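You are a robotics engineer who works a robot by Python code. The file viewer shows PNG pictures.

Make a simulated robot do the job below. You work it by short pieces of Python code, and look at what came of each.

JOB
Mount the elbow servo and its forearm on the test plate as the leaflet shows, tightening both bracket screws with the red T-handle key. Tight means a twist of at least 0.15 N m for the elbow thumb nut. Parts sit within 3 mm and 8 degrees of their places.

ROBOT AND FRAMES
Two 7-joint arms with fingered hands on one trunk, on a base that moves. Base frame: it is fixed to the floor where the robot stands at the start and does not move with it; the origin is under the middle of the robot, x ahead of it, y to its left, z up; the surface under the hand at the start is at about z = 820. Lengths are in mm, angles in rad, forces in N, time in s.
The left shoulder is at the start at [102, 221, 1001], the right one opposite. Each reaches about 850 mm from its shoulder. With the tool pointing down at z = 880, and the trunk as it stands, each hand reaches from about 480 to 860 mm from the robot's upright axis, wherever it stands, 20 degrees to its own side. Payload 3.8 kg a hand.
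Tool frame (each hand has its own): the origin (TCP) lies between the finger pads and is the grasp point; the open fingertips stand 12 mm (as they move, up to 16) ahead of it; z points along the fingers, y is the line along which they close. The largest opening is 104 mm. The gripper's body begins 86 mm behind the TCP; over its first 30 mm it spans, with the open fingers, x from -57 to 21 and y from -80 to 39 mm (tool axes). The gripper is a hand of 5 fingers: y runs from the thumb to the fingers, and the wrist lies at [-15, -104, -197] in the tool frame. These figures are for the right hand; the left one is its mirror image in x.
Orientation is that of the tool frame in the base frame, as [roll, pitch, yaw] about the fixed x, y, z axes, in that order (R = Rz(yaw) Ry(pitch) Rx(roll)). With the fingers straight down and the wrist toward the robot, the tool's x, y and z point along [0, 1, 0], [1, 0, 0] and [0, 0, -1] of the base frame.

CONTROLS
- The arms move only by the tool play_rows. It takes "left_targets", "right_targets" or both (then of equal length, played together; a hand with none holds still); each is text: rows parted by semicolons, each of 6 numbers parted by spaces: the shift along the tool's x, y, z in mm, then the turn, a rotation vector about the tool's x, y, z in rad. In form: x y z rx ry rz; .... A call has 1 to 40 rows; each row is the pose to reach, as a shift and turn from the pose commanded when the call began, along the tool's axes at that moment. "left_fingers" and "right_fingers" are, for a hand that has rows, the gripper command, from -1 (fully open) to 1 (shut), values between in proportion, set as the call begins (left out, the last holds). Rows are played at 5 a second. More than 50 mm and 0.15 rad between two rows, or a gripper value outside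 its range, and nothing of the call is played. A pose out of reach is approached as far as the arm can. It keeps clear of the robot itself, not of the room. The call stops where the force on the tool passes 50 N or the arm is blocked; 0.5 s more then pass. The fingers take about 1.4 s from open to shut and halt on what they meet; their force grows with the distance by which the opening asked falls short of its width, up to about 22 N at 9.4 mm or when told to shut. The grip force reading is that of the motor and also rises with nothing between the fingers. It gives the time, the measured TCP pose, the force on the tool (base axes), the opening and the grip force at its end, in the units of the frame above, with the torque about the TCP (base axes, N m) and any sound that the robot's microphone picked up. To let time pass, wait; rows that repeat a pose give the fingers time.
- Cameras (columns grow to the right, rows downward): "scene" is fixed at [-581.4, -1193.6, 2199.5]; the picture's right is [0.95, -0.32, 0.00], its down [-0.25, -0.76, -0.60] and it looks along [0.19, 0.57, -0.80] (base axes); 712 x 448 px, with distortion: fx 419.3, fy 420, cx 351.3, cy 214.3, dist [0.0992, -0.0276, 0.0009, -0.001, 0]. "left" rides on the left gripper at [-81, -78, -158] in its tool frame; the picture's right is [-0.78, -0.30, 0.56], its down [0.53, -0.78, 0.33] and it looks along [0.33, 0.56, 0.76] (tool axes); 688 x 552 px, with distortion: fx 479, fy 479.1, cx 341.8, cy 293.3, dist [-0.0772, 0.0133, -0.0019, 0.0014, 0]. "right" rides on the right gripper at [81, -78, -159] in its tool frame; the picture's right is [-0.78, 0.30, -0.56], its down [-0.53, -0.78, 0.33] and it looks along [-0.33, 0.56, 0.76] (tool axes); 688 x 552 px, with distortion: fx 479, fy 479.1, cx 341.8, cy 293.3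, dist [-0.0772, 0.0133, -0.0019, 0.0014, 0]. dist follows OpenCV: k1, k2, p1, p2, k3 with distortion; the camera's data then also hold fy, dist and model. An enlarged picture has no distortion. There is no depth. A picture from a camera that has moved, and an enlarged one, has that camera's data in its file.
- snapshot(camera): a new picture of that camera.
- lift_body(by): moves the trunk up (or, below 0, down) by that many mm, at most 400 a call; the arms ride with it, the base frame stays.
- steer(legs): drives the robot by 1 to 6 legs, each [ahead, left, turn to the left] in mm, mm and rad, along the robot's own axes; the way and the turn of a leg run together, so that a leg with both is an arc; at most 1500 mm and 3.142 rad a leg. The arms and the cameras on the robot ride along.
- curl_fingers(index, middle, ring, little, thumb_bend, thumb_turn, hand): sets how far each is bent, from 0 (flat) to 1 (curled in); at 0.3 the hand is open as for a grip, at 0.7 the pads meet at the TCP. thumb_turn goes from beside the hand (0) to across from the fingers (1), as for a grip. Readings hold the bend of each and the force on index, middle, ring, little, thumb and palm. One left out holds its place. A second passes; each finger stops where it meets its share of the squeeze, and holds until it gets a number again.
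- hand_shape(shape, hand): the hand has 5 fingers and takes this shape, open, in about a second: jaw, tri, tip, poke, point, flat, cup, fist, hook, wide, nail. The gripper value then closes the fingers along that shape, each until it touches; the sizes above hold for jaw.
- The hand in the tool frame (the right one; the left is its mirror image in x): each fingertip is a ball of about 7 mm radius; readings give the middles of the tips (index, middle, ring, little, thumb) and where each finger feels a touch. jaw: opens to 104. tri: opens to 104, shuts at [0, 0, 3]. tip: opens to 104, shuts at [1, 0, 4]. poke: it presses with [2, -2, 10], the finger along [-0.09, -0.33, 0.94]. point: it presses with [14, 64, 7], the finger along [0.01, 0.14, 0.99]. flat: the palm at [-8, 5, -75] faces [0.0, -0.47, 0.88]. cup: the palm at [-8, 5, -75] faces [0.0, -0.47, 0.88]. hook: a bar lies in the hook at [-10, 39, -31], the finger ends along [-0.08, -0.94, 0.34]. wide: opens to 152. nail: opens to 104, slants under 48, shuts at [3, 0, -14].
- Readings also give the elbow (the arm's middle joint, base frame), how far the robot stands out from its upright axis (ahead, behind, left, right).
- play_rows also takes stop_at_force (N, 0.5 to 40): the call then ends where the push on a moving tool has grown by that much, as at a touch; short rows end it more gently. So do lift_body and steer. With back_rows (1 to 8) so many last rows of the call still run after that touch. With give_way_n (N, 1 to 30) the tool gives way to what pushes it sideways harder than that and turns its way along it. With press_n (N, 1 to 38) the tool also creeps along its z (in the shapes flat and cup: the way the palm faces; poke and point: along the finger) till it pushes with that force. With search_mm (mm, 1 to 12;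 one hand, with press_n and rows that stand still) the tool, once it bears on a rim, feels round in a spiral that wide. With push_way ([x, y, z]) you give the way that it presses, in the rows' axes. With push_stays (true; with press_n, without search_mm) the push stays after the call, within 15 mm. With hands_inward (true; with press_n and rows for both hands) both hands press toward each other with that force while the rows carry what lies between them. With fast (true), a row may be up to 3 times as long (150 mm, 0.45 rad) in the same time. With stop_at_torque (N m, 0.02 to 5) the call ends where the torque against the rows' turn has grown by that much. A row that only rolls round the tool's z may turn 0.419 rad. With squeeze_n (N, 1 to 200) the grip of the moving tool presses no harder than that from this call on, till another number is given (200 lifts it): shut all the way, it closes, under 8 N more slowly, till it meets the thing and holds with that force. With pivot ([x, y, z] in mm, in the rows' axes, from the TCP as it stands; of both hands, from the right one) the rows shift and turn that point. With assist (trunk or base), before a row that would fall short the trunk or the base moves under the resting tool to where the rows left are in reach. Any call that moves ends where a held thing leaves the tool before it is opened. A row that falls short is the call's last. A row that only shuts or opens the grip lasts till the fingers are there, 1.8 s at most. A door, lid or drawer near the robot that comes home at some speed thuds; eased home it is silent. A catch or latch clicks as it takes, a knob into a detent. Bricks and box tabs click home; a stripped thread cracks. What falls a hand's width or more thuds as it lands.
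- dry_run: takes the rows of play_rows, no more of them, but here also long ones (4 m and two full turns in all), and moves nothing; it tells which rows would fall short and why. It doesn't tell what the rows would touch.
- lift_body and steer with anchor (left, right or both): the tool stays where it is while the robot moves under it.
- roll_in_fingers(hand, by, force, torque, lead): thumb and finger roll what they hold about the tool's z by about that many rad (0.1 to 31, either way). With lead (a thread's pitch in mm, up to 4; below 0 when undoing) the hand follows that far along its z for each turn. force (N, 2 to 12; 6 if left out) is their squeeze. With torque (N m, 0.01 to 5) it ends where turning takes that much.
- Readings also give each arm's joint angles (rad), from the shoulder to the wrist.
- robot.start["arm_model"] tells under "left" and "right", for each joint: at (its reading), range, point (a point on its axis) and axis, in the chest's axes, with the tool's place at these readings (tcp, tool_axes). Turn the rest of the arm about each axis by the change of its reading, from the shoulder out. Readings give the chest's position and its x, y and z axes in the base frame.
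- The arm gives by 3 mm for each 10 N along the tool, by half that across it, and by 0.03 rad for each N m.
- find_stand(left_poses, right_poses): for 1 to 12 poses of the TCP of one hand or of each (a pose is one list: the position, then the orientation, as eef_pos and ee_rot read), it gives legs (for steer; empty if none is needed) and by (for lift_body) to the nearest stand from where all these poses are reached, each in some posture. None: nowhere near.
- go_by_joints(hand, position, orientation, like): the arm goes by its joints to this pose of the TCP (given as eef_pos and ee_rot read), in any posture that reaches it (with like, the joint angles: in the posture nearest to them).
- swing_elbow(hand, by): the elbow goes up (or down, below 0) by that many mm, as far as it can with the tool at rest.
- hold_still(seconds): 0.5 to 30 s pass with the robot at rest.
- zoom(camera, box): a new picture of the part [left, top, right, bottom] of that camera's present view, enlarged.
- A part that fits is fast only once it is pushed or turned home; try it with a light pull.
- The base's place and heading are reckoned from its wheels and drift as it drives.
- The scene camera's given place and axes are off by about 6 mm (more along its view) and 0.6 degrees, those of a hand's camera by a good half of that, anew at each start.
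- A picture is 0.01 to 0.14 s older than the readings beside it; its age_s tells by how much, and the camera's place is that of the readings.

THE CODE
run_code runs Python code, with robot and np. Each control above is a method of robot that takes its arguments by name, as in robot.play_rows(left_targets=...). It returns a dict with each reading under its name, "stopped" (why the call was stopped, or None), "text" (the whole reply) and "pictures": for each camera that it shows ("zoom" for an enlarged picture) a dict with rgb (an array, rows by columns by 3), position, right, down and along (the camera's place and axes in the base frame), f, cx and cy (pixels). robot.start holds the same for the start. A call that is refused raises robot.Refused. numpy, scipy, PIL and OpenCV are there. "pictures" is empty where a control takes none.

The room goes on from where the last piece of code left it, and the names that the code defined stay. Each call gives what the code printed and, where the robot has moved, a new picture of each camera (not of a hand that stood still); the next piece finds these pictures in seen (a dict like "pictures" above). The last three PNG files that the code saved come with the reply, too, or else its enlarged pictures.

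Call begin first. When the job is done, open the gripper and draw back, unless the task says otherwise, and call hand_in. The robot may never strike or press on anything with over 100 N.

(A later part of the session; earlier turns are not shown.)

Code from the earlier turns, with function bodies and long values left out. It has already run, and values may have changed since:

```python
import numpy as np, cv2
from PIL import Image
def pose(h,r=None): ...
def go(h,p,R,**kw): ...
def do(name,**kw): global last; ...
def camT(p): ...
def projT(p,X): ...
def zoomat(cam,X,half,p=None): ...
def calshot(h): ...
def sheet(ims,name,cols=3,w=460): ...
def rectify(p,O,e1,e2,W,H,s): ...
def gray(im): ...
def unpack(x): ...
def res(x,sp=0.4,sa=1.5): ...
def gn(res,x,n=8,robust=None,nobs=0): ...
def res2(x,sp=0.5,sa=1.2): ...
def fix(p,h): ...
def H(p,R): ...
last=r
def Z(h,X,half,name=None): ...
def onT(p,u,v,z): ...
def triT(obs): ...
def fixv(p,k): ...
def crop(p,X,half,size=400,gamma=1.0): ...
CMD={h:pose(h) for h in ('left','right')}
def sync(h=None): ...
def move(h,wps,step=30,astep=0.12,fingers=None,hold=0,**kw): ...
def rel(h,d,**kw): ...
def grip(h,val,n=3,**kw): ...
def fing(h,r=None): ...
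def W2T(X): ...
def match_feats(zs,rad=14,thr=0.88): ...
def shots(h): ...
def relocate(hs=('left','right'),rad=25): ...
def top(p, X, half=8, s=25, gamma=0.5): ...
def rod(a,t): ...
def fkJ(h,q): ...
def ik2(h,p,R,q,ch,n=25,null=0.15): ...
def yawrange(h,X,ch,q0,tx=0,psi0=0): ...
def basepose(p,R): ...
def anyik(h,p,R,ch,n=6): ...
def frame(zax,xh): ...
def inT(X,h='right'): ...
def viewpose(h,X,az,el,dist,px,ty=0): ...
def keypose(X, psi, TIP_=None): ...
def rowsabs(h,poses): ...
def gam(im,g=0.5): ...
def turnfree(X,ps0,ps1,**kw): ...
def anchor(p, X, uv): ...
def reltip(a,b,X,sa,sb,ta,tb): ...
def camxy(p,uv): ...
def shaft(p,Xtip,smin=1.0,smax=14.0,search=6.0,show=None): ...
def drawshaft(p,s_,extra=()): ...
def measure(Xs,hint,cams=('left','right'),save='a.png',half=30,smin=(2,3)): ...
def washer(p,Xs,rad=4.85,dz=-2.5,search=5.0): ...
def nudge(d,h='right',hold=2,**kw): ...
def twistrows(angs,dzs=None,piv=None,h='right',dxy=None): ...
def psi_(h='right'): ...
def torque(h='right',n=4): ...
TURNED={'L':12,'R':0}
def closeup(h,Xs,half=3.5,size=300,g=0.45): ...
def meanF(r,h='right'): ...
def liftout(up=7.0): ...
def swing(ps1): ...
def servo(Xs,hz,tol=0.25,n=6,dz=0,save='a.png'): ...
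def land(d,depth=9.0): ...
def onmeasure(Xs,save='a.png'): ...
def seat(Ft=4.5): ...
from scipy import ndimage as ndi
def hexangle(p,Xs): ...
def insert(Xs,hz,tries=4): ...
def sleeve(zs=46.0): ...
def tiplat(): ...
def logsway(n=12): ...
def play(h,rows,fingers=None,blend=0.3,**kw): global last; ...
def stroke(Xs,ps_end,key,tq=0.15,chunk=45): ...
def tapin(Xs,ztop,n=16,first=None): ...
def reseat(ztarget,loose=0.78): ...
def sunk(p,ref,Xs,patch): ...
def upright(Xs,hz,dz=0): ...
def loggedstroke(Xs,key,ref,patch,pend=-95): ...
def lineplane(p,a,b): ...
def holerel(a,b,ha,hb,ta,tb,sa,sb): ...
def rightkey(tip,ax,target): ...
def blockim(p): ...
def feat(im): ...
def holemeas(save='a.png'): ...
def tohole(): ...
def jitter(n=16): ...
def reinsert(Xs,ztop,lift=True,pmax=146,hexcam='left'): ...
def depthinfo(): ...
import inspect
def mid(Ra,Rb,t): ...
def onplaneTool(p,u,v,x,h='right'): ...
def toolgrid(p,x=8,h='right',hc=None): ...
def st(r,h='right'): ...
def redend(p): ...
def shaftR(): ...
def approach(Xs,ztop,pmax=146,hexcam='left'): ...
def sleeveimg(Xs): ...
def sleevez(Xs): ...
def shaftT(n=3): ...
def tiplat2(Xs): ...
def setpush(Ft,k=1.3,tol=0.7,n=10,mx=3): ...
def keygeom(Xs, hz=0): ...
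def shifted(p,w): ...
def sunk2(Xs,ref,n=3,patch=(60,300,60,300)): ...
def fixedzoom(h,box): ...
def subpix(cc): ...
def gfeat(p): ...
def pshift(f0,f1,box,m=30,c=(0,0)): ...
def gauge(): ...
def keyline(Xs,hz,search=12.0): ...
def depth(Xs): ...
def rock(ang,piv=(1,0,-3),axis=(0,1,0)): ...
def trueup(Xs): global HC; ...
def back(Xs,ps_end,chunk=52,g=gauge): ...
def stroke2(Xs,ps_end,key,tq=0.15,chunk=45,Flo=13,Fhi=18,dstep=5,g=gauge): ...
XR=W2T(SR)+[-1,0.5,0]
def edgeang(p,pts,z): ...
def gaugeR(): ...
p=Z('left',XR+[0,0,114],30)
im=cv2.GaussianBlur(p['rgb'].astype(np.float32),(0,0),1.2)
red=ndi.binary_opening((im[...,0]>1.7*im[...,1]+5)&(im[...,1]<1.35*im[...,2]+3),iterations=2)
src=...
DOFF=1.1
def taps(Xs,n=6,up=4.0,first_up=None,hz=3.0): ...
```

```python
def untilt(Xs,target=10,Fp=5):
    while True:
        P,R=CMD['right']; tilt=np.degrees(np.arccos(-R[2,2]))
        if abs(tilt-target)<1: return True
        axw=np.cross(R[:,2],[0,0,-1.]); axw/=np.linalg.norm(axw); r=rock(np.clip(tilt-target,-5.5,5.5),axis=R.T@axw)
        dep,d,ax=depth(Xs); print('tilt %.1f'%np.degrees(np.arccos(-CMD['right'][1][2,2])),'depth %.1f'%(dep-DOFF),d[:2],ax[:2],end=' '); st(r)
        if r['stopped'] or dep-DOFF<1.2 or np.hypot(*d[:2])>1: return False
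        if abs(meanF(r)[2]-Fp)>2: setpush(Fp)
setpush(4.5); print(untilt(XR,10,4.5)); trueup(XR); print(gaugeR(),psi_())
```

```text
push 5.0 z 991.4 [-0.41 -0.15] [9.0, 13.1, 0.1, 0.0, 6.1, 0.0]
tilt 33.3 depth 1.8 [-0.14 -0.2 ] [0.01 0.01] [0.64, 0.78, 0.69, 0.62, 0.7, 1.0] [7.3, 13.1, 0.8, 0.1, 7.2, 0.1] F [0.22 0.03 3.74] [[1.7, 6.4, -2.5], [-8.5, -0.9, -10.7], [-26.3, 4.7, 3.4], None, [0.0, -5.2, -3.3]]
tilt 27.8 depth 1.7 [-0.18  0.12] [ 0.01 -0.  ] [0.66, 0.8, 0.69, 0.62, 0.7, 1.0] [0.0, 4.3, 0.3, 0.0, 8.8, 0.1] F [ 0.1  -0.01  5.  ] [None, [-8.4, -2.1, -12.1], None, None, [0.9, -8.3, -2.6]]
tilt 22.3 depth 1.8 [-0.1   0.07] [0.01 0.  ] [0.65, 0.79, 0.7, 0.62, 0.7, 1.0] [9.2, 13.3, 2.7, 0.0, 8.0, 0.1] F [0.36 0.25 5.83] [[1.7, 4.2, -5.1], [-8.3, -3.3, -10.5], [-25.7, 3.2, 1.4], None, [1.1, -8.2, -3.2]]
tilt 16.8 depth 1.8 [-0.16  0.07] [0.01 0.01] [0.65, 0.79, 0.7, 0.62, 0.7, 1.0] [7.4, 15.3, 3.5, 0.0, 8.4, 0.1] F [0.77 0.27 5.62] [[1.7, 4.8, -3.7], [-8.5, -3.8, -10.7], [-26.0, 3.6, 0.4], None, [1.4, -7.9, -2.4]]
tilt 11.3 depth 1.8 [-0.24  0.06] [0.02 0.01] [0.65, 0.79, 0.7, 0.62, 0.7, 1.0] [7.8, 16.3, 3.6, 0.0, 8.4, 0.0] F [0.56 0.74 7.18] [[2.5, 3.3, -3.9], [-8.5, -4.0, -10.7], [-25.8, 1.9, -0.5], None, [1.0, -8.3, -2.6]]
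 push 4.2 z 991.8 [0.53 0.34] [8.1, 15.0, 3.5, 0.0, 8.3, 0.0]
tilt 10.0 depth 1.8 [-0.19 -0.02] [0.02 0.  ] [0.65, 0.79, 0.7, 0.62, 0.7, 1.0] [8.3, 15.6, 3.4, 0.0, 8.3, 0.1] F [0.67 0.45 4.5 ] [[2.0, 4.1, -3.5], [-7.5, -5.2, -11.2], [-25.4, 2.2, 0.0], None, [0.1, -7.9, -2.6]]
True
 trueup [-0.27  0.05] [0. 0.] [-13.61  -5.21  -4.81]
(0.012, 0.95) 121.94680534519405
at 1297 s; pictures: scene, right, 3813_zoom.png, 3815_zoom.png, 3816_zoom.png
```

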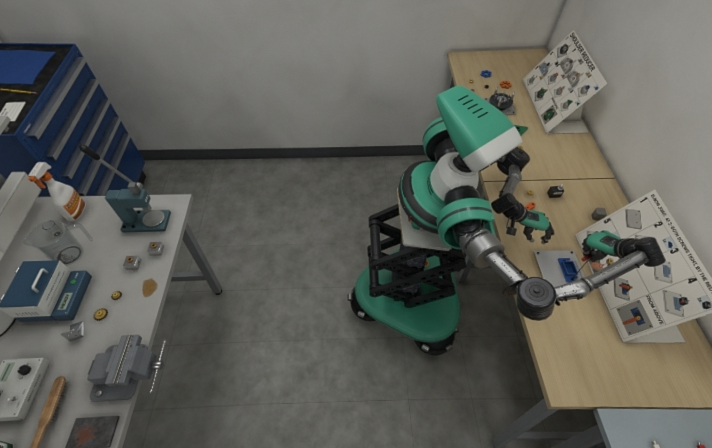

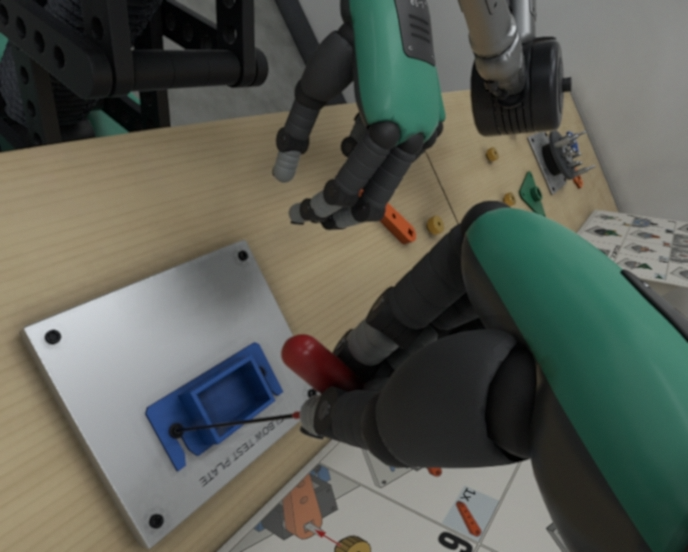

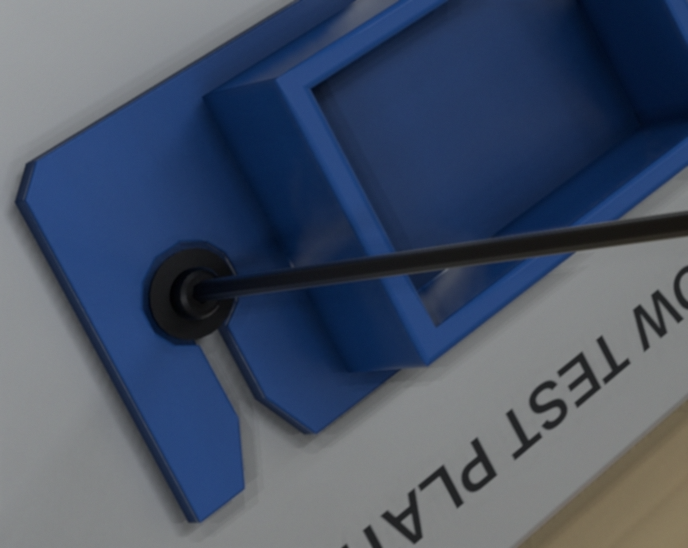

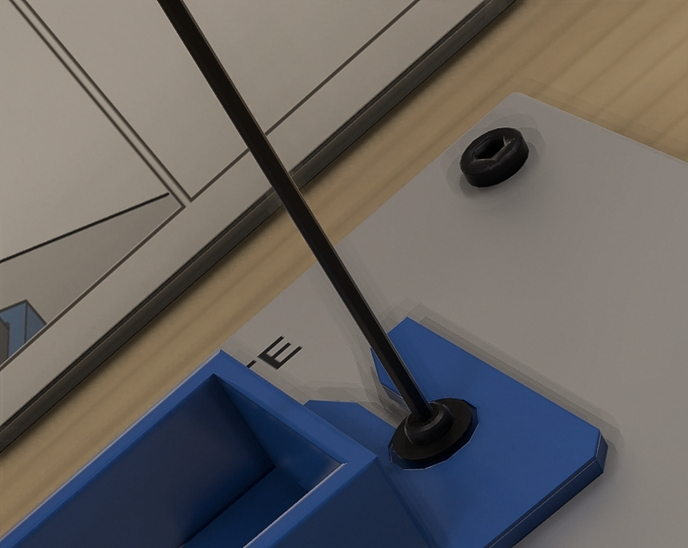

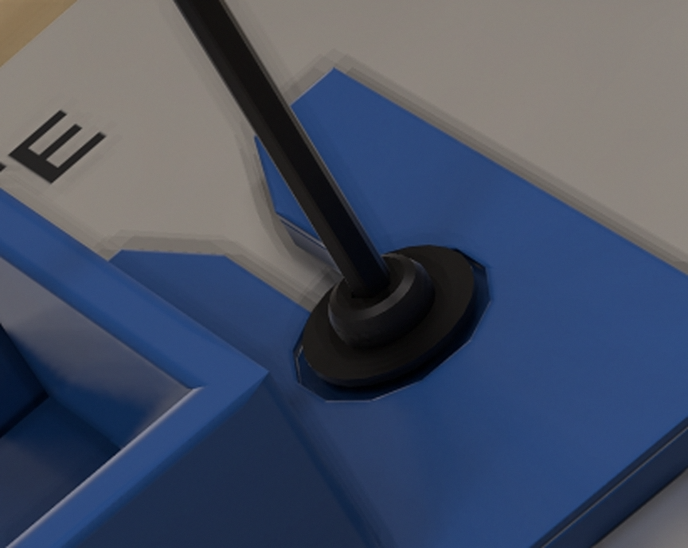

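```python
setpush(3.3)
print(stroke2(XR,-100,'R',Flo=2.3,Fhi=4.3,chunk=37,g=gaugeR)); st(last)
sheet([gam(Z(h,XR+[0,0,2],14)['rgb']) for h in ('left','right')],'a.png',2,600)
```

```text
push 3.0 z 992.5 [0.73 0.89] [8.4, 15.5, 3.2, 0.1, 8.4, 0.0]
 psi 85 Tz -0.004 (0.03) F [ 0.79 -0.1   3.3 ] g (-0.005, 0.95) lat -0.02 [8.3, 15.4, 2.9, 0.0, 8.3, 0.0] 
 psi 48 Tz -0.007 (0.03) F [ 0.43 -0.33  2.81] g (0.004, 0.92) lat 0.16 [8.5, 14.9, 2.4, 0.0, 8.4, 0.0] 
 psi 11 Tz 0.009 (0.03) F [ 0.27 -0.4   3.37] g (0.003, 0.92) lat 0.01 [8.7, 15.1, 2.4, 0.0, 8.5, 0.1] 
 psi -26 Tz 0.017 (0.00) F [-0.03 -0.3   5.79] g (0.034, 0.92) lat 0.04 [8.4, 16.5, 2.4, 0.0, 8.7, 0.1] 
 psi -63 Tz 0.005 (0.05) F [-0.11  0.12  0.27] g (-0.01, 0.97) lat 3.78 [9.4, 12.2, 2.2, 0.0, 8.2, 0.0] 
out
[0.64, 0.79, 0.7, 0.62, 0.7, 1.0] [9.4, 12.2, 2.2, 0.0, 8.2, 0.0] F [-0.04 -0.22  0.48] [[1.6, 4.4, -3.0], [-7.1, -6.2, -9.7], [-26.4, 1.3, 1.5], None, [-0.1, -7.9, -1.0]]
at 1316 s; pictures: scene, right, a.png
```

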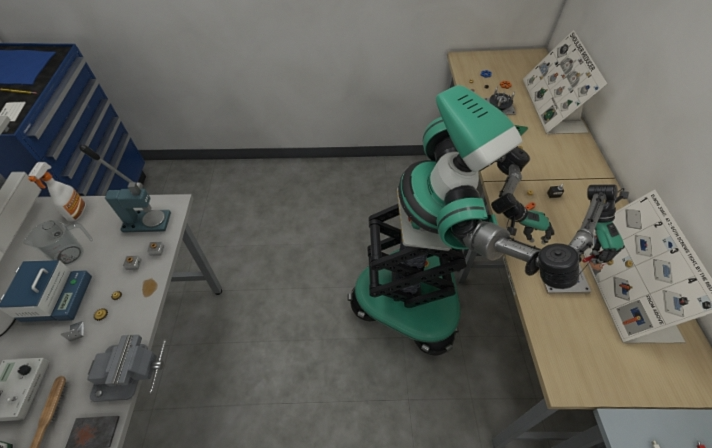

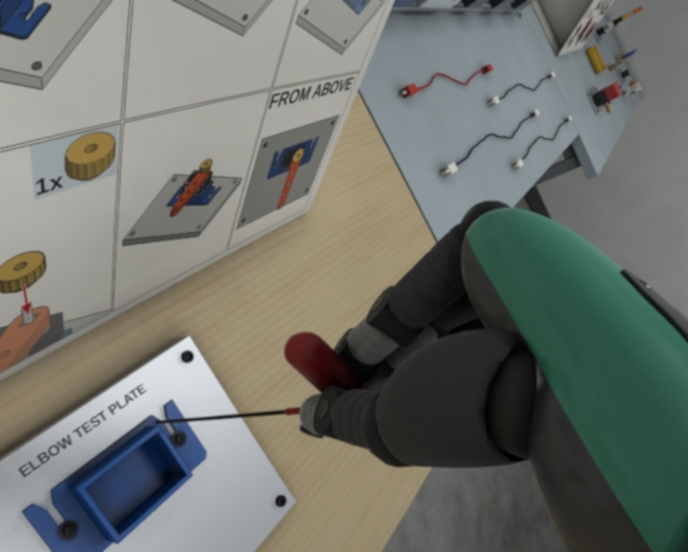

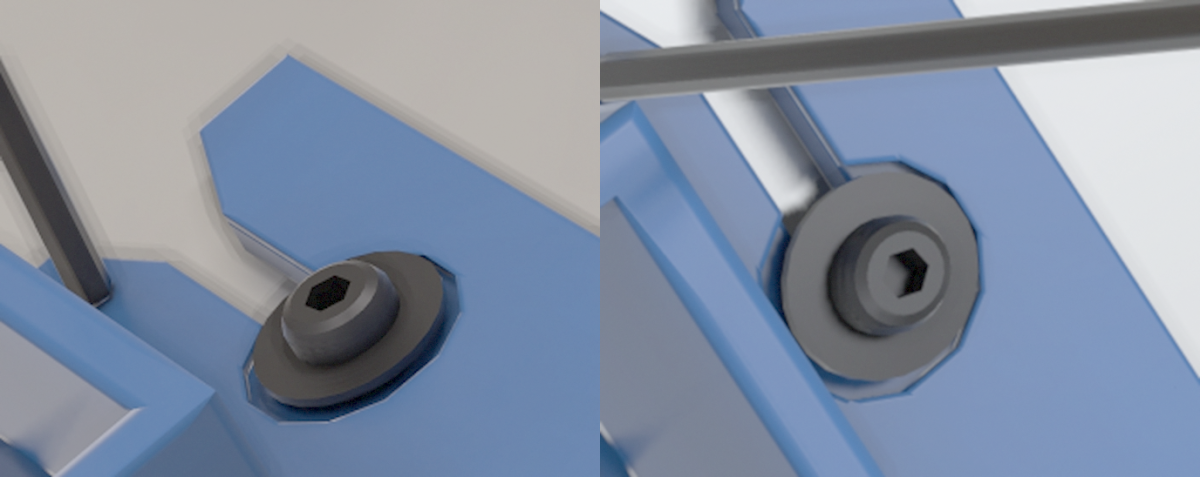

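```python
r=nudge([0,-2,32],step=4,hold=3); st(r); r=do('hold_still',seconds=1.5); st(r)
print('hex',hexangle(Z('left',XR+[0,0,1],24),XR),gaugeR())
pl=fix(robot.snapshot(camera='left')['pictures']['left'],'left'); pr=fix(robot.snapshot(camera='right')['pictures']['right'],'right')
Image.fromarray(gam(pl['rgb'])).save('a.png'); Image.fromarray(gam(pr['rgb'])).save('b.png')
```

```text
[0.64, 0.79, 0.7, 0.62, 0.7, 1.0] [9.4, 11.9, 2.2, 0.0, 8.2, 0.1] F [-0.31  0.04 -0.12] [[2.5, 5.9, -3.2], [-6.8, -6.5, -8.8], [-25.9, 1.3, 0.8], None, [-0.3, -8.3, -1.0]]
[0.64, 0.79, 0.7, 0.62, 0.7, 1.0] [9.4, 11.9, 2.1, 0.0, 8.2, 0.1] F [ 0.09  0.04 -0.2 ] [[1.6, 4.8, -3.8], [-6.8, -5.9, -9.2], [-26.1, 1.9, 1.0], None, [-1.3, -7.6, -0.4]]
hex (np.float64(8.931991954892252), np.float64(3.97625), np.complex128(-0.1-0.03j)) (-0.002, 0.97)
at 1320 s; pictures: scene, right, a.png, b.png
```

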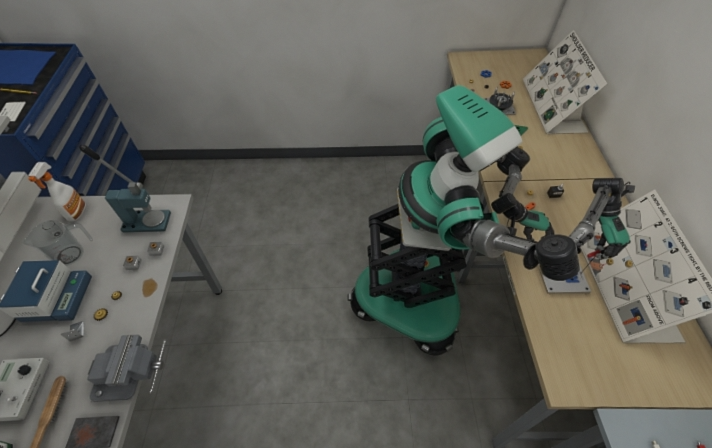

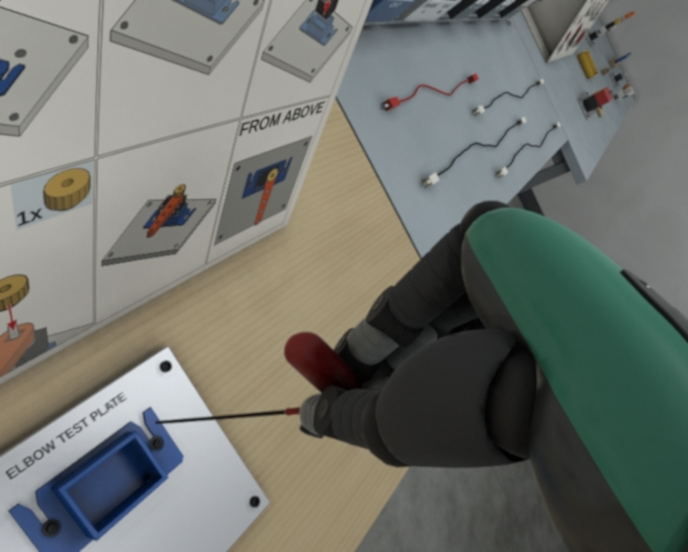

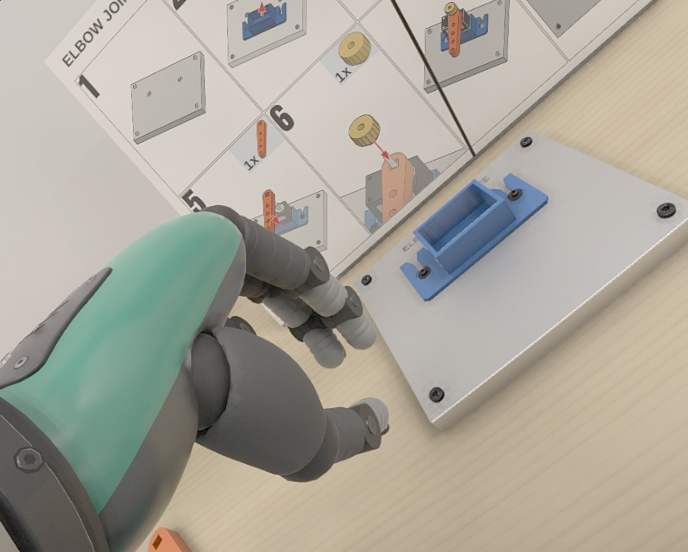

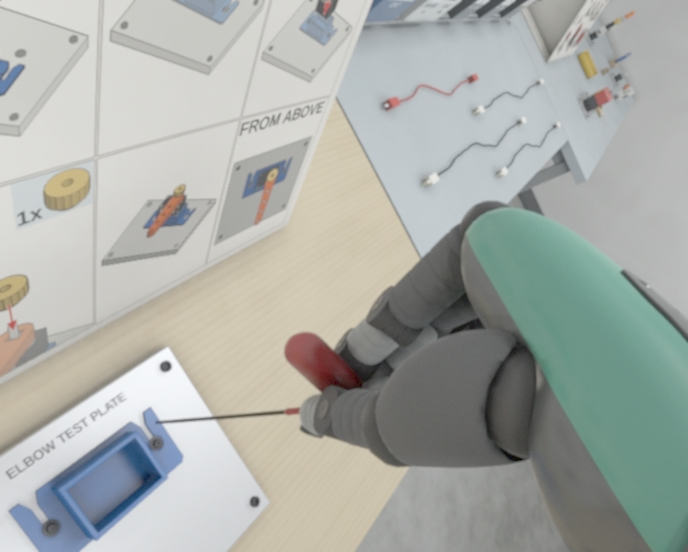

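```python
tp,e=triT([(pl,474,155),(pr,157,421)]); n1,_=lineplane(pl,(474,155),(393,1)); n2,_=lineplane(pr,(157,421),(285,412)); ax=np.cross(n1,n2); ax/=np.linalg.norm(ax)*np.sign(ax[2])
print(tp,e,ax,inT(tp),inT(tp+161*ax)); TIP=inT(tp); HC=inT(tp+161*ax)
r=move('right',[keypose(XR+[0,0,40],ps) for ps in (-40,20,80,135)],step=20,astep=0.13,hold=2); st(r)
r=go('right',*keypose(XR+[0,0,22],135),step=6,hold=3)
d,ax=keyline(XR,22); print(d,ax,keyline.q)
a=Z('left',XR+[0,0,12],34); b=Z('right',XR+[0,0,12],34); sheet([gam(a['rgb']),gam(b['rgb'])],'a.png',2,688)
```

```text
[ 609.01 -555.6   867.28] [0.22, 0.22] [-0.08 -0.06  1.  ] [ 31.39  -8.83 154.13] [-11.9   -2.58  -0.81]
[0.64, 0.79, 0.7, 0.62, 0.7, 1.0] [9.5, 10.6, 1.9, 0.0, 8.1, 0.0] F [ 0.09 -0.02  0.08] [[1.9, 4.2, -2.9], [-7.2, -6.3, -8.7], [-25.6, 2.0, 0.6], None, [-0.2, -8.8, -1.3]]
[-1.69 -0.98 22.  ] [0.01 0.01 1.  ] [0.14, 0.73, 0.54, 0.76]
at 1328 s; pictures: scene, right, a.png
```

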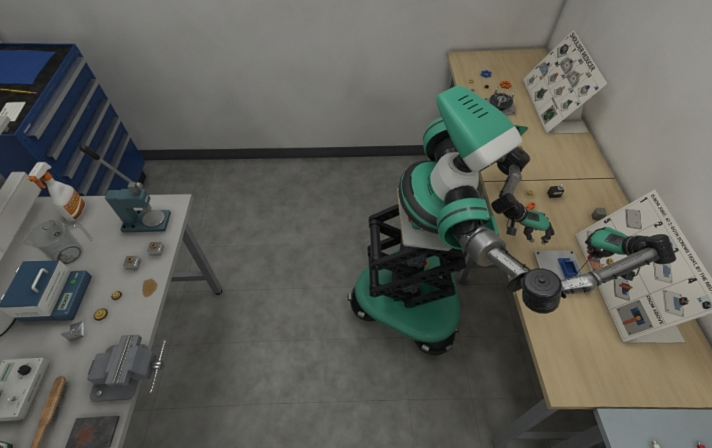

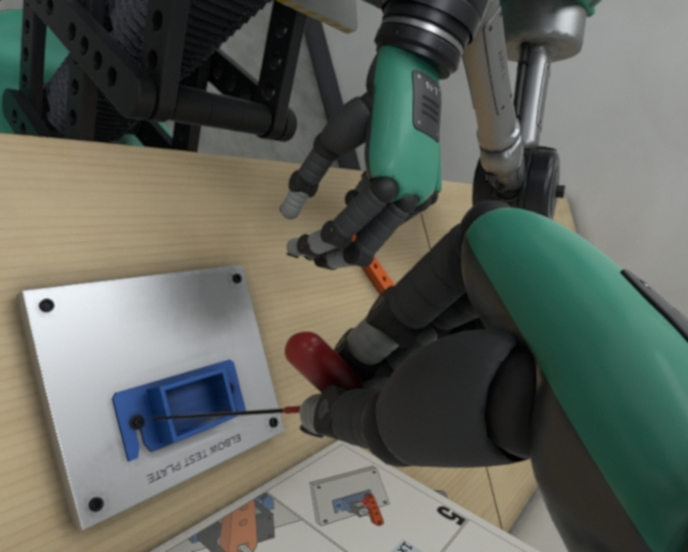

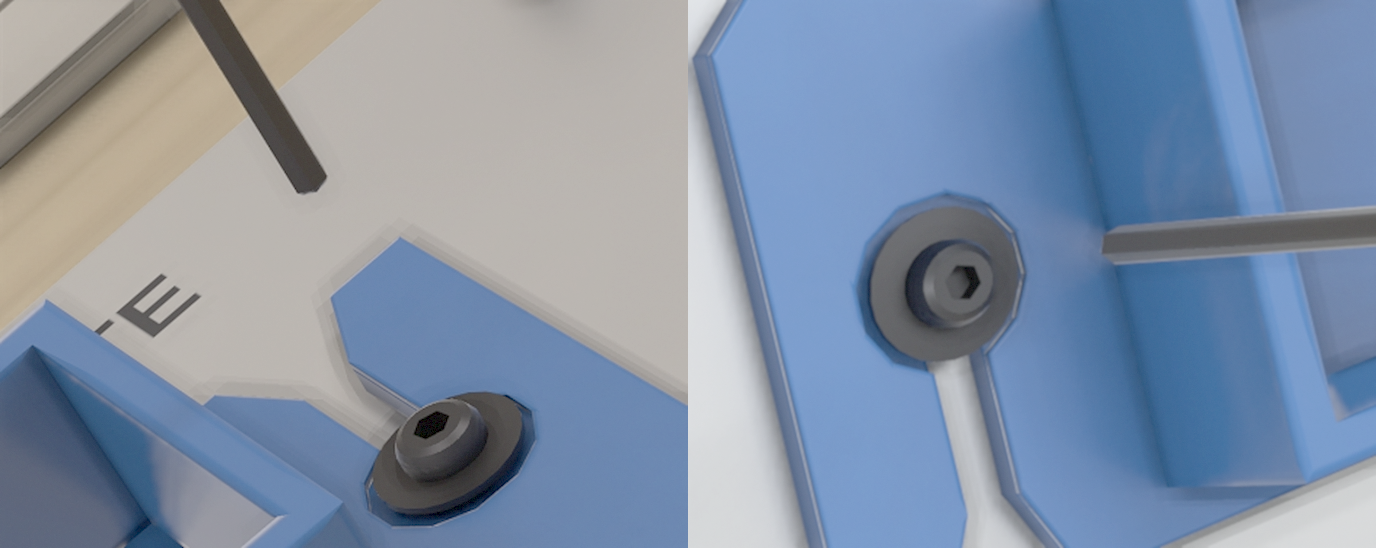

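```python
A=anchor(a,XR,(431,424)); B=anchor(b,XR,(275,282)); tp,e=triT([(A,312,183),(B,428,245)]); print(tp-XR,e); hz=tp[2]-XR[2]
upright(XR,hz,dz=7-hz); d,ax=keyline(XR,7); print(d,ax,psi_())
P,R=pose('right'); axn=ax/np.linalg.norm(ax); HC=R.T@(XR+d+161*axn-P); TIP=R.T@(XR+d-P)
a=Z('left',XR+[0,0,4],14); b=Z('right',XR+[0,0,4],14); sheet([gam(a['rgb']),gam(b['rgb'])],'a.png',2,688)
```

```text
[-1.73 -0.87 22.21] [0.03, 0.03]
 keyline [-1.69 -0.98 22.21] [0.013, 0.006, 1.0] [0.14, 0.73, 0.53, 0.75]
[ 0.43 -0.19  7.  ] [-0. -0.  1.] 135.32480280425477
at 1330 s; pictures: scene, right, a.png
```

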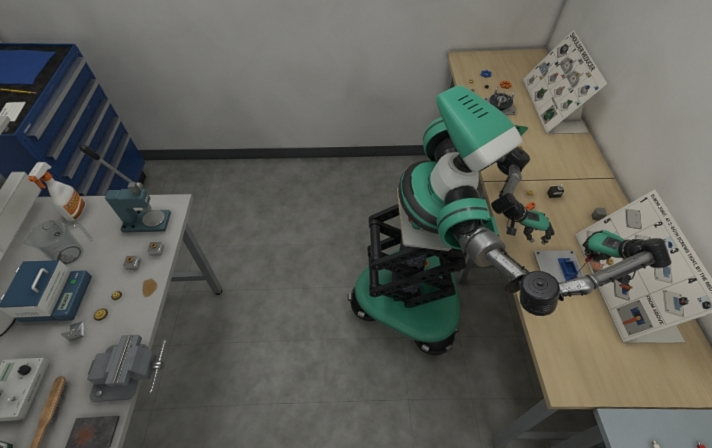

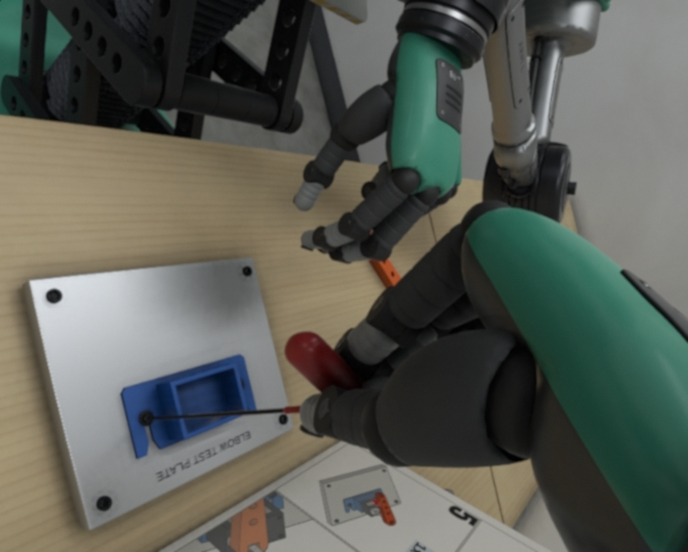

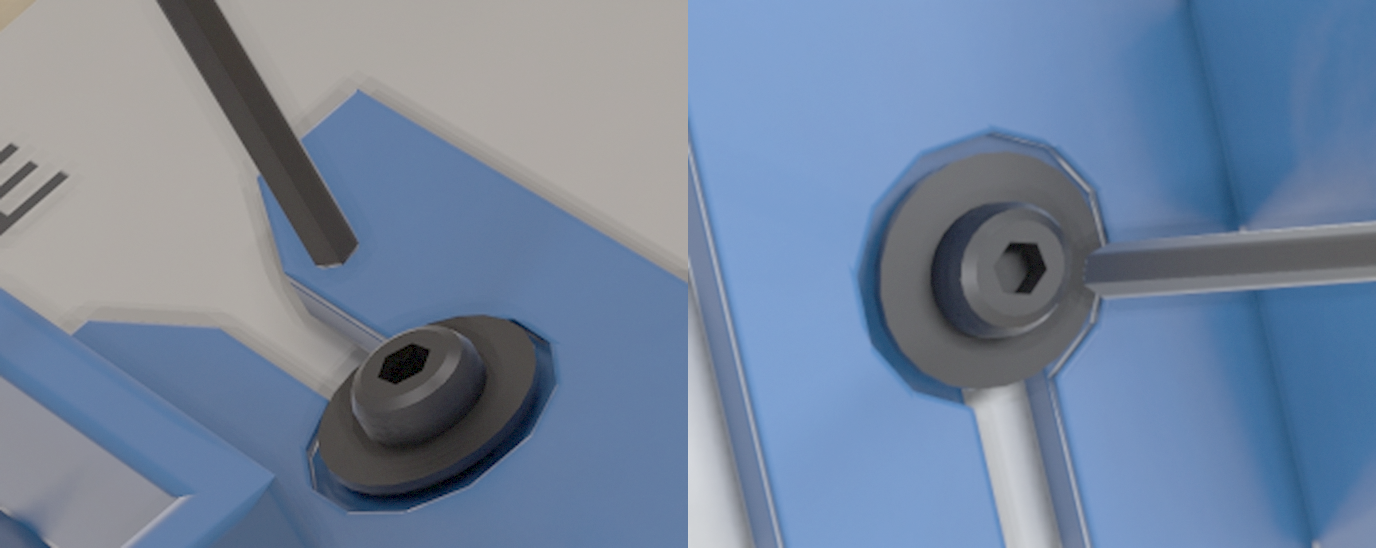

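```python
kL=edgeang(a,[(316,265),(343,265),(358,245)],XR[2]+7); kR=edgeang(b,[(u-688,v) for u,v in [(1108,243),(1086,253),(1085,284),(1103,298)]],XR[2]+7); print(kL,kR)
k=np.degrees(np.angle(np.exp(6j*np.radians(kL[0]))+np.exp(6j*np.radians(kR[0]))))/6; dps=(8.9-k+30)%60-30; 
if psi_()+dps>152: dps-=60
print(k,dps); r=swing(psi_()+dps); d,ax=keyline(XR,7); print(d,ax)
r=nudge([-d[0],-d[1],0],hold=2)
ok=taps(XR,n=8,first_up=-3.7); print(ok); st(last)
```

```text
(np.float64(39.268972948179794), array([28., 51.])) (np.float64(39.30631589091457), array([35., 45., 38.]))
-20.71235558045282 -30.38764441954718
[-0.29  0.98  7.  ] [-0. -0.  1.]
 tap 0 [0.0, 0.0] to [ 0.8  -0.09] depth 0.2 down 3.2 True [ 0.18 -0.57  0.4 ]
 tap 1 [-0.0, -0.2] to [-0.52  0.95] depth 0.2 down 4.8 True [0.29 0.09 0.9 ]
 tap 2 [0.4, 0.4] to [-0.32 -0.1 ] depth 0.2 down 3.3 True [-0.15  0.48  0.9 ]
   pressed [-0.22 -0.06  4.84] [-0.22 -0.16] depth 0.1
 tap 3 [0.3, 0.0] to [0.27 0.62] depth 0.1 down 3.9 True [-0.15  0.48  0.5 ]
 tap 4 [0.4, -1.0] to [-0.09 -0.02] depth 1.8 down 6.3 True [0.01 0.32 0.9 ]
True
[0.64, 0.79, 0.7, 0.62, 0.7, 1.0] [9.3, 11.2, 1.9, 0.0, 8.1, 0.0] F [0.01 0.32 0.9 ] [[2.6, 5.1, -3.1], [-6.4, -6.7, -9.0], [-26.2, 1.8, 1.0], None, [0.5, -8.7, -0.9]]
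at 1370 s; pictures: scene, right, a.png
```

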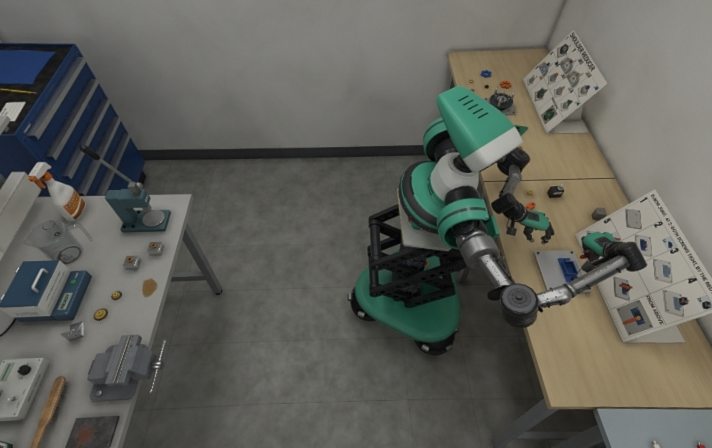

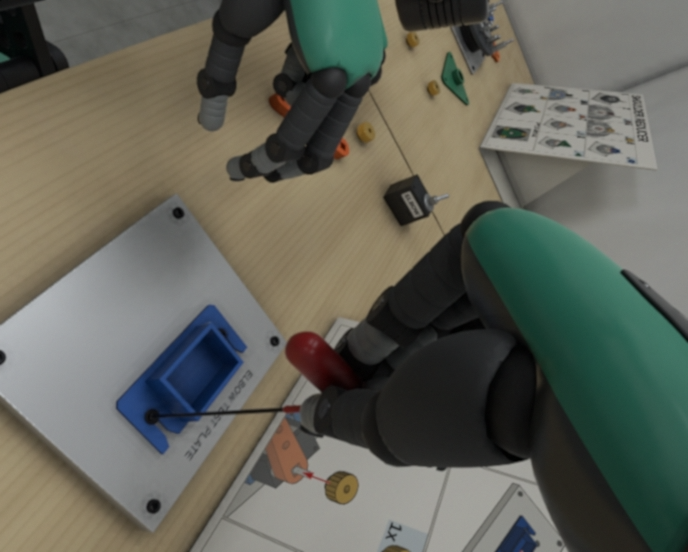

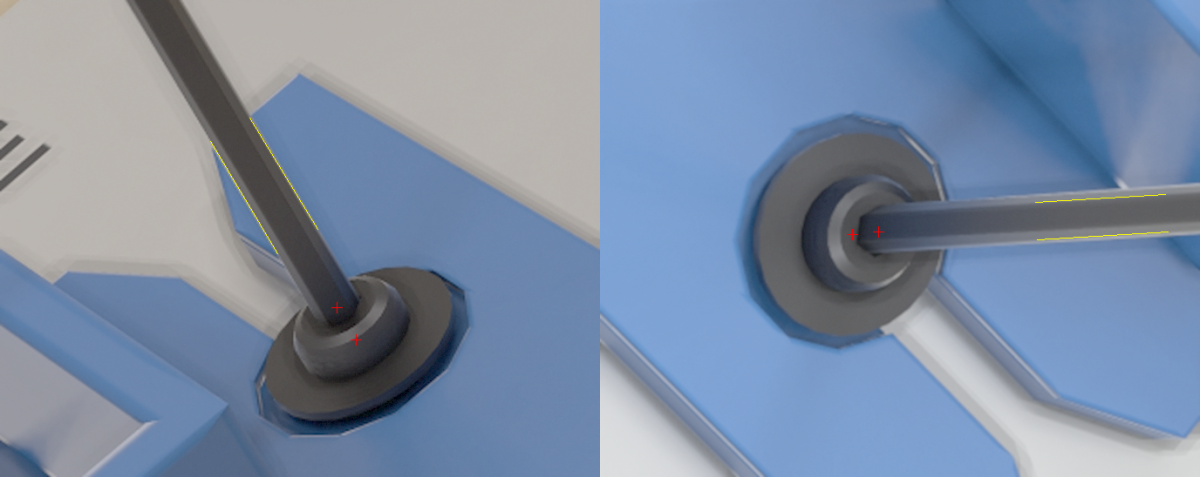

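```python
def back(Xs,ps_end,chunk=30,g=gauge,Ft=3.6):
    while psi_()<ps_end-1:
        ps=psi_(); da=min(chunk,ps_end-ps); n=int(np.ceil(da/7.5)); angs=list(np.linspace(0,da,n+1)[1:])+[da]*2
        r=play('right',twistrows(angs),blend=0); F=meanF(r); lat=tiplat2(Xs)
        print(' back psi %.0f'%psi_(),'F',F,'lat %.2f'%lat,last['right_finger forces'],r['stopped'] or '')
        if r['stopped'] or abs(lat)>0.8 or F[2]<0.6: return False
        if F[2]<Ft-0.8: nudge([0,0,-min(1.5,(Ft-F[2])/1.6)],hold=0)
        if F[2]>Ft+1.6: nudge([0,0,0.6],hold=0)
    print(' g',g()); return True
setpush(5); trueup(XR); setpush(15); print(gaugeR())
print(stroke2(XR,-100,'R',Flo=13.5,Fhi=17.5,chunk=42,g=gaugeR)); st(last)
sheet([gam(Z(h,XR+[0,0,2],14)['rgb']) for h in ('left','right')],'a.png',2,600)
```

```text
push 4.5 z 992.1 [-0.53 -0.12] [9.0, 12.6, 1.7, 0.0, 8.2, 0.0]
 trueup [-0.19 -0.02] [-0. -0.] [-13.37  -3.02  -2.96]
 push 15.6 z 985.0 [-0.87 -0.18] [7.8, 17.4, 2.1, 0.1, 9.1, 0.1]
(0.067, 0.94)
 psi 63 Tz 0.022 (0.01) F [-0.67  0.37 15.09] g (0.104, 0.94) lat -0.12 [7.9, 17.7, 2.0, 0.0, 9.1, 0.0] 
 psi 21 Tz 0.045 (0.04) F [-0.43  0.55 14.96] g (0.151, 0.95) lat -0.12 [7.9, 18.3, 2.1, 0.0, 9.2, 0.0] 
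 psi -21 Tz 0.015 (-0.01) F [-0.04  0.6  13.94] g (0.205, 0.95) lat 0.15 [8.0, 17.6, 2.3, 0.0, 9.3, 0.0] 
 psi -63 Tz 0.033 (-0.01) F [ 0.5   0.39 16.94] g (0.27, 0.95) lat 0.07 [7.8, 19.3, 2.3, 0.1, 9.4, 0.1] 
 psi -100 Tz 0.025 (0.02) F [ 0.45  0.28 14.54] g (0.297, 0.95) lat 0.10 [7.6, 19.0, 2.2, 0.0, 9.4, 0.0] 
end
[0.65, 0.79, 0.7, 0.62, 0.7, 1.0] [7.6, 19.0, 2.2, 0.0, 9.4, 0.0] F [ 0.36  0.29 14.66] [[2.1, 4.0, -4.9], [-7.4, -4.6, -11.0], [-26.0, 1.9, -0.6], None, [0.3, -8.4, -2.5]]
at 1396 s; pictures: scene, right, a.png
```

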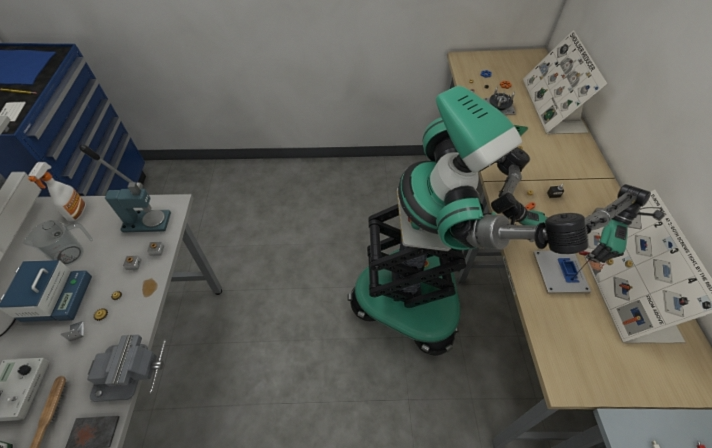

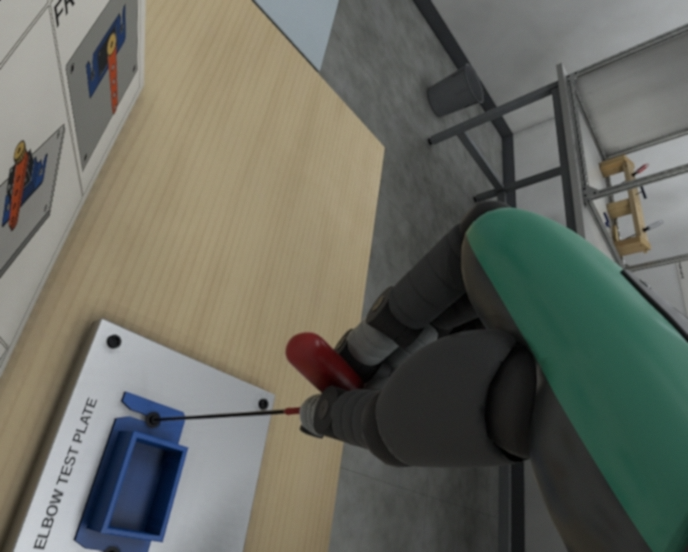

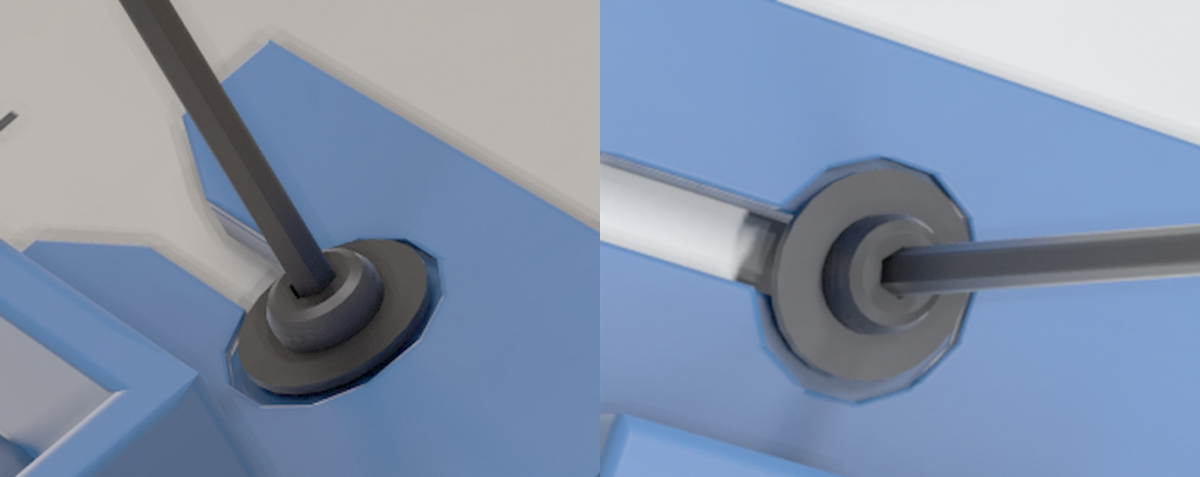

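```python
def cycle(Xs,key,g,F=15,ps0=145,ps1=-100):
    setpush(4,tol=0.6)
    if not back(Xs,ps0,g=g): return 'back failed'
    setpush(F); print(' g',g()); return stroke2(Xs,ps1,key,Flo=F-1.5,Fhi=F+2.5,chunk=49,g=g)
for i in range(2):
    s=cycle(XR,'R',gaugeR); print(s,TURNED)
    if s!='end': break
sheet([gam(Z(h,XR+[0,0,2],14)['rgb']) for h in ('left','right')],'a.png',2,600)
```

```text
push 3.4 z 992.0 [-0.01  0.4 ] [8.9, 13.9, 2.1, 0.0, 8.9, 0.0]
 back psi -70 F [-0.07  0.41  2.83] lat 0.20 [9.0, 13.9, 1.9, 0.1, 8.6, 0.0] 
 back psi -40 F [0.28 0.08 3.73] lat 0.23 [9.1, 14.2, 1.9, 0.1, 8.5, 0.0] 
 back psi -10 F [0.12 0.13 2.94] lat 0.31 [9.2, 13.5, 2.0, 0.0, 8.5, 0.0] 
 back psi 20 F [0.09 0.26 3.27] lat 0.16 [9.1, 13.3, 2.0, 0.1, 8.4, 0.0] 
 back psi 50 F [-0.38  0.09  3.57] lat 0.08 [9.1, 13.1, 2.1, 0.1, 8.4, 0.0] 
 back psi 80 F [-0.22 -0.13  3.71] lat 0.04 [9.2, 13.4, 1.9, 0.1, 8.1, 0.0] 
 back psi 110 F [-0.13 -0.44  4.04] lat 0.20 [9.1, 13.6, 1.9, 0.0, 8.2, 0.1] 
 back psi 140 F [0.11 0.03 7.07] lat 0.18 [8.9, 11.3, 0.0, 0.0, 8.6, 0.0] 
 back psi 145 F [-0.3   0.22  6.33] lat -0.20 [9.7, 13.8, 0.5, 0.1, 8.6, 0.0] 
 g (0.288, 0.97)
 push 15.5 z 987.2 [-0.23 -0.27] [8.5, 19.1, 0.8, 0.0, 8.7, 0.1]
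 g (0.327, 0.96)
 psi 96 Tz 0.025 (0.06) F [-0.47  0.17 12.71] g (0.369, 0.96) lat -0.33 [8.0, 14.9, 1.8, 0.0, 9.6, 0.0] 
 psi 47 Tz 0.001 (0.07) F [-0.23  0.25 13.59] g (0.431, 0.95) lat -0.35 [7.7, 16.4, 1.6, 0.1, 9.5, 0.1] 
 psi -2 Tz 0.020 (0.02) F [-0.19  0.42 13.64] g (0.467, 0.94) lat -0.24 [7.6, 16.5, 1.9, 0.0, 9.4, 0.0] 
 psi -51 Tz 0.014 (0.02) F [ 0.53  0.33 15.23] g (0.541, 0.94) lat -0.18 [7.3, 17.9, 1.6, 0.0, 9.5, 0.1] 
 psi -100 Tz -0.013 (-0.04) F [ 0.55  0.06 12.93] g (0.596, 0.91) lat -0.13 [8.4, 17.0, 0.7, 0.1, 8.8, 0.0] 
end {'L': np.float64(1719.0668781775703), 'R': np.float64(635.0767937961724)}
 push 3.9 z 991.2 [ 0.06 -0.35] [8.2, 11.9, 0.7, 0.1, 9.1, 0.0]
 back psi -70 F [-0.11 -0.12  3.79] lat 0.09 [8.3, 11.8, 0.7, 0.0, 9.1, 0.1] 
 back psi -40 F [-0.09 -0.09  5.63] lat -0.23 [8.4, 12.8, 0.8, 0.1, 9.2, 0.1] 
 back psi -10 F [0.01 0.13 3.43] lat 0.04 [8.7, 11.7, 0.8, 0.0, 9.0, 0.1] 
 back psi 20 F [0.   0.17 1.51] lat 0.33 [9.0, 10.6, 0.8, 0.0, 8.9, 0.0] 
 back psi 50 F [-0.46 -0.15  3.54] lat -0.01 [8.8, 12.0, 0.6, 0.1, 9.1, 0.1] 
 back psi 80 F [-0.09 -0.34  4.86] lat 0.03 [8.7, 12.7, 0.6, 0.0, 8.9, 0.0] 
 back psi 110 F [-0.03 -0.24  5.52] lat 0.13 [8.6, 13.3, 0.5, 0.0, 8.9, 0.0] 
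 back psi 140 F [-0.41 -0.63  5.1 ] lat 0.10 [9.0, 12.8, 0.7, 0.0, 9.2, 0.1] 
 back psi 145 F [-0.08 -0.48  4.37] lat 0.08 [9.0, 12.1, 0.8, 0.0, 8.9, 0.0] 
 g (0.582, 0.93)
 push 15.4 z 985.2 [-0.41 -0.07] [8.3, 17.9, 0.4, 0.0, 9.7, 0.0]
 g (0.616, 0.93)
 psi 96 Tz 0.010 (0.01) F [-0.39  0.1  13.43] g (0.657, 0.92) lat -0.06 [8.5, 16.9, 0.9, 0.1, 10.1, 0.0] 
 psi 47 Tz 0.021 (0.02) F [-0.64  0.45 15.07] g (0.727, 0.91) lat -0.04 [8.2, 18.3, 1.0, 0.1, 10.4, 0.0] 
 psi -2 Tz 0.012 (0.00) F [-0.22  0.63 15.58] g (0.783, 0.89) lat 0.18 [8.5, 18.9, 1.0, 0.0, 10.4, 0.1] 
 psi -51 Tz 0.012 (0.02) F [ 0.52  0.45 16.2 ] g (0.855, 0.89) lat 0.06 [8.4, 18.9, 1.1, 0.0, 10.5, 0.0] 
 psi -100 Tz 0.032 (0.02) F [ 0.48  0.53 16.8 ] g (0.893, 0.88) lat 0.01 [8.3, 19.4, 1.0, 0.0, 10.6, 0.1] 
end {'L': np.float64(1719.0668781775703), 'R': np.float64(880.0767937961724)}
at 1479 s; pictures: scene, a.png
```

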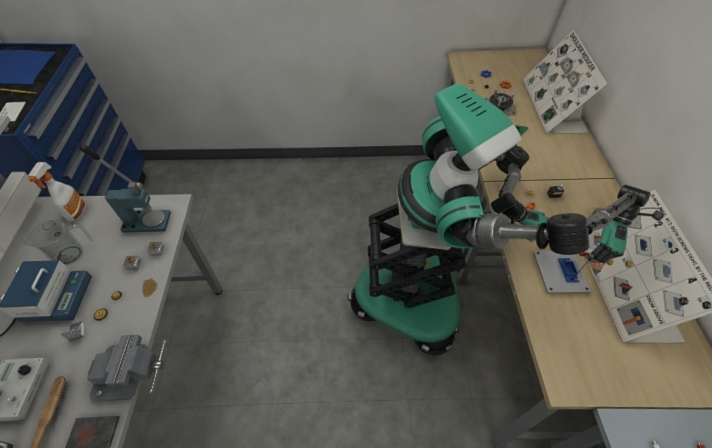

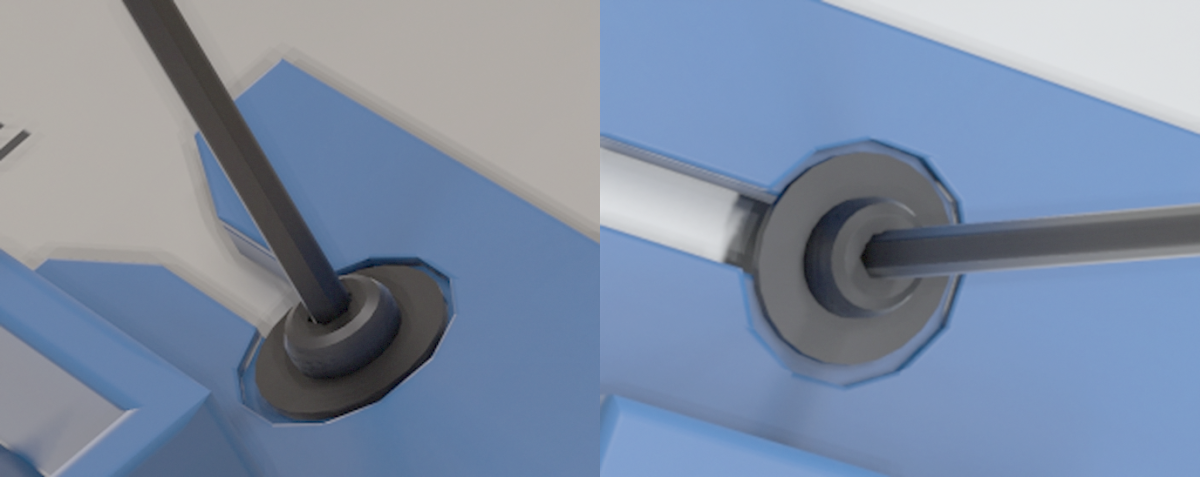

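```python
s=cycle(XR,'R',gaugeR,F=16); print(s,TURNED); st(last)
sheet([gam(Z(h,XR+[0,0,2],14)['rgb']) for h in ('left','right')],'a.png',2,600)
```

```text
push 4.6 z 990.2 [0.28 0.16] [9.8, 13.7, 0.9, 0.0, 10.0, 0.0]
 back psi -70 F [-0.1   0.36  6.35] lat -0.02 [9.8, 15.0, 0.6, 0.1, 9.8, 0.1] 
 back psi -40 F [0.08 0.48 4.81] lat 0.31 [10.0, 14.6, 0.8, 0.0, 9.4, 0.0] 
 back psi -10 F [-0.61  0.01  4.49] lat 0.16 [10.0, 13.8, 0.8, 0.0, 9.6, 0.0] 
 back psi 20 F [-0.11 -0.13  4.95] lat 0.15 [10.1, 13.5, 0.8, 0.1, 9.4, 0.0] 
 back psi 50 F [-0.28 -0.35  6.36] lat 0.06 [9.9, 15.2, 0.7, 0.0, 9.7, 0.0] 
 back psi 80 F [0.31 0.17 4.35] lat -0.06 [10.2, 14.0, 0.8, 0.0, 9.5, 0.1] 
 back psi 110 F [ 0.19 -0.5   4.18] lat 0.03 [10.0, 14.6, 0.7, 0.1, 9.6, 0.0] 
 back psi 140 F [-0.07 -1.04  4.77] lat 0.11 [10.2, 14.4, 0.8, 0.0, 9.5, 0.0] 
 back psi 145 F [0.16 0.06 5.38] lat 0.25 [10.1, 15.3, 0.6, 0.0, 9.6, 0.0] 
 g (0.848, 0.89)
 push 16.4 z 984.8 [-0.33 -0.42] [8.7, 19.5, 0.6, 0.0, 10.0, 0.1]
 g (0.883, 0.9)
 psi 96 Tz 0.013 (0.02) F [-0.36 -0.22 13.49] g (0.937, 0.86) lat -0.01 [8.1, 18.1, 0.6, 0.1, 9.7, 0.0] 
 psi 47 Tz 0.000 (0.05) F [-0.5   0.25 15.08] g (0.954, 0.86) lat -0.27 [6.8, 21.4, 0.3, 0.1, 7.9, 0.2] 
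 psi -2 Tz 0.020 (0.01) F [ 0.12  0.27 13.43] g (0.993, 0.87) lat -0.14 [6.9, 20.2, 0.4, 0.1, 7.9, 0.0] 
 psi -51 Tz 0.019 (0.04) F [ 0.44  0.68 16.47] g (0.986, 0.87) lat -0.15 [4.3, 24.9, 0.0, 0.1, 8.7, 0.0] 
 psi -100 Tz 0.005 (-0.01) F [ 0.51  0.18 16.33] g (1.015, 0.87) lat -0.12 [4.1, 25.1, 0.0, 0.0, 8.8, 0.1] 
end {'L': np.float64(1719.0668781775703), 'R': np.float64(1125.0767937961725)}
[0.7, 0.81, 0.69, 0.62, 0.7, 1.0] [4.1, 25.1, 0.0, 0.0, 8.8, 0.1] F [ 0.39  0.16 16.35] [[1.8, 2.9, -5.1], [-7.8, -5.7, -14.3], None, None, [1.8, -7.8, -4.8]]
at 1520 s; pictures: scene, a.png
```

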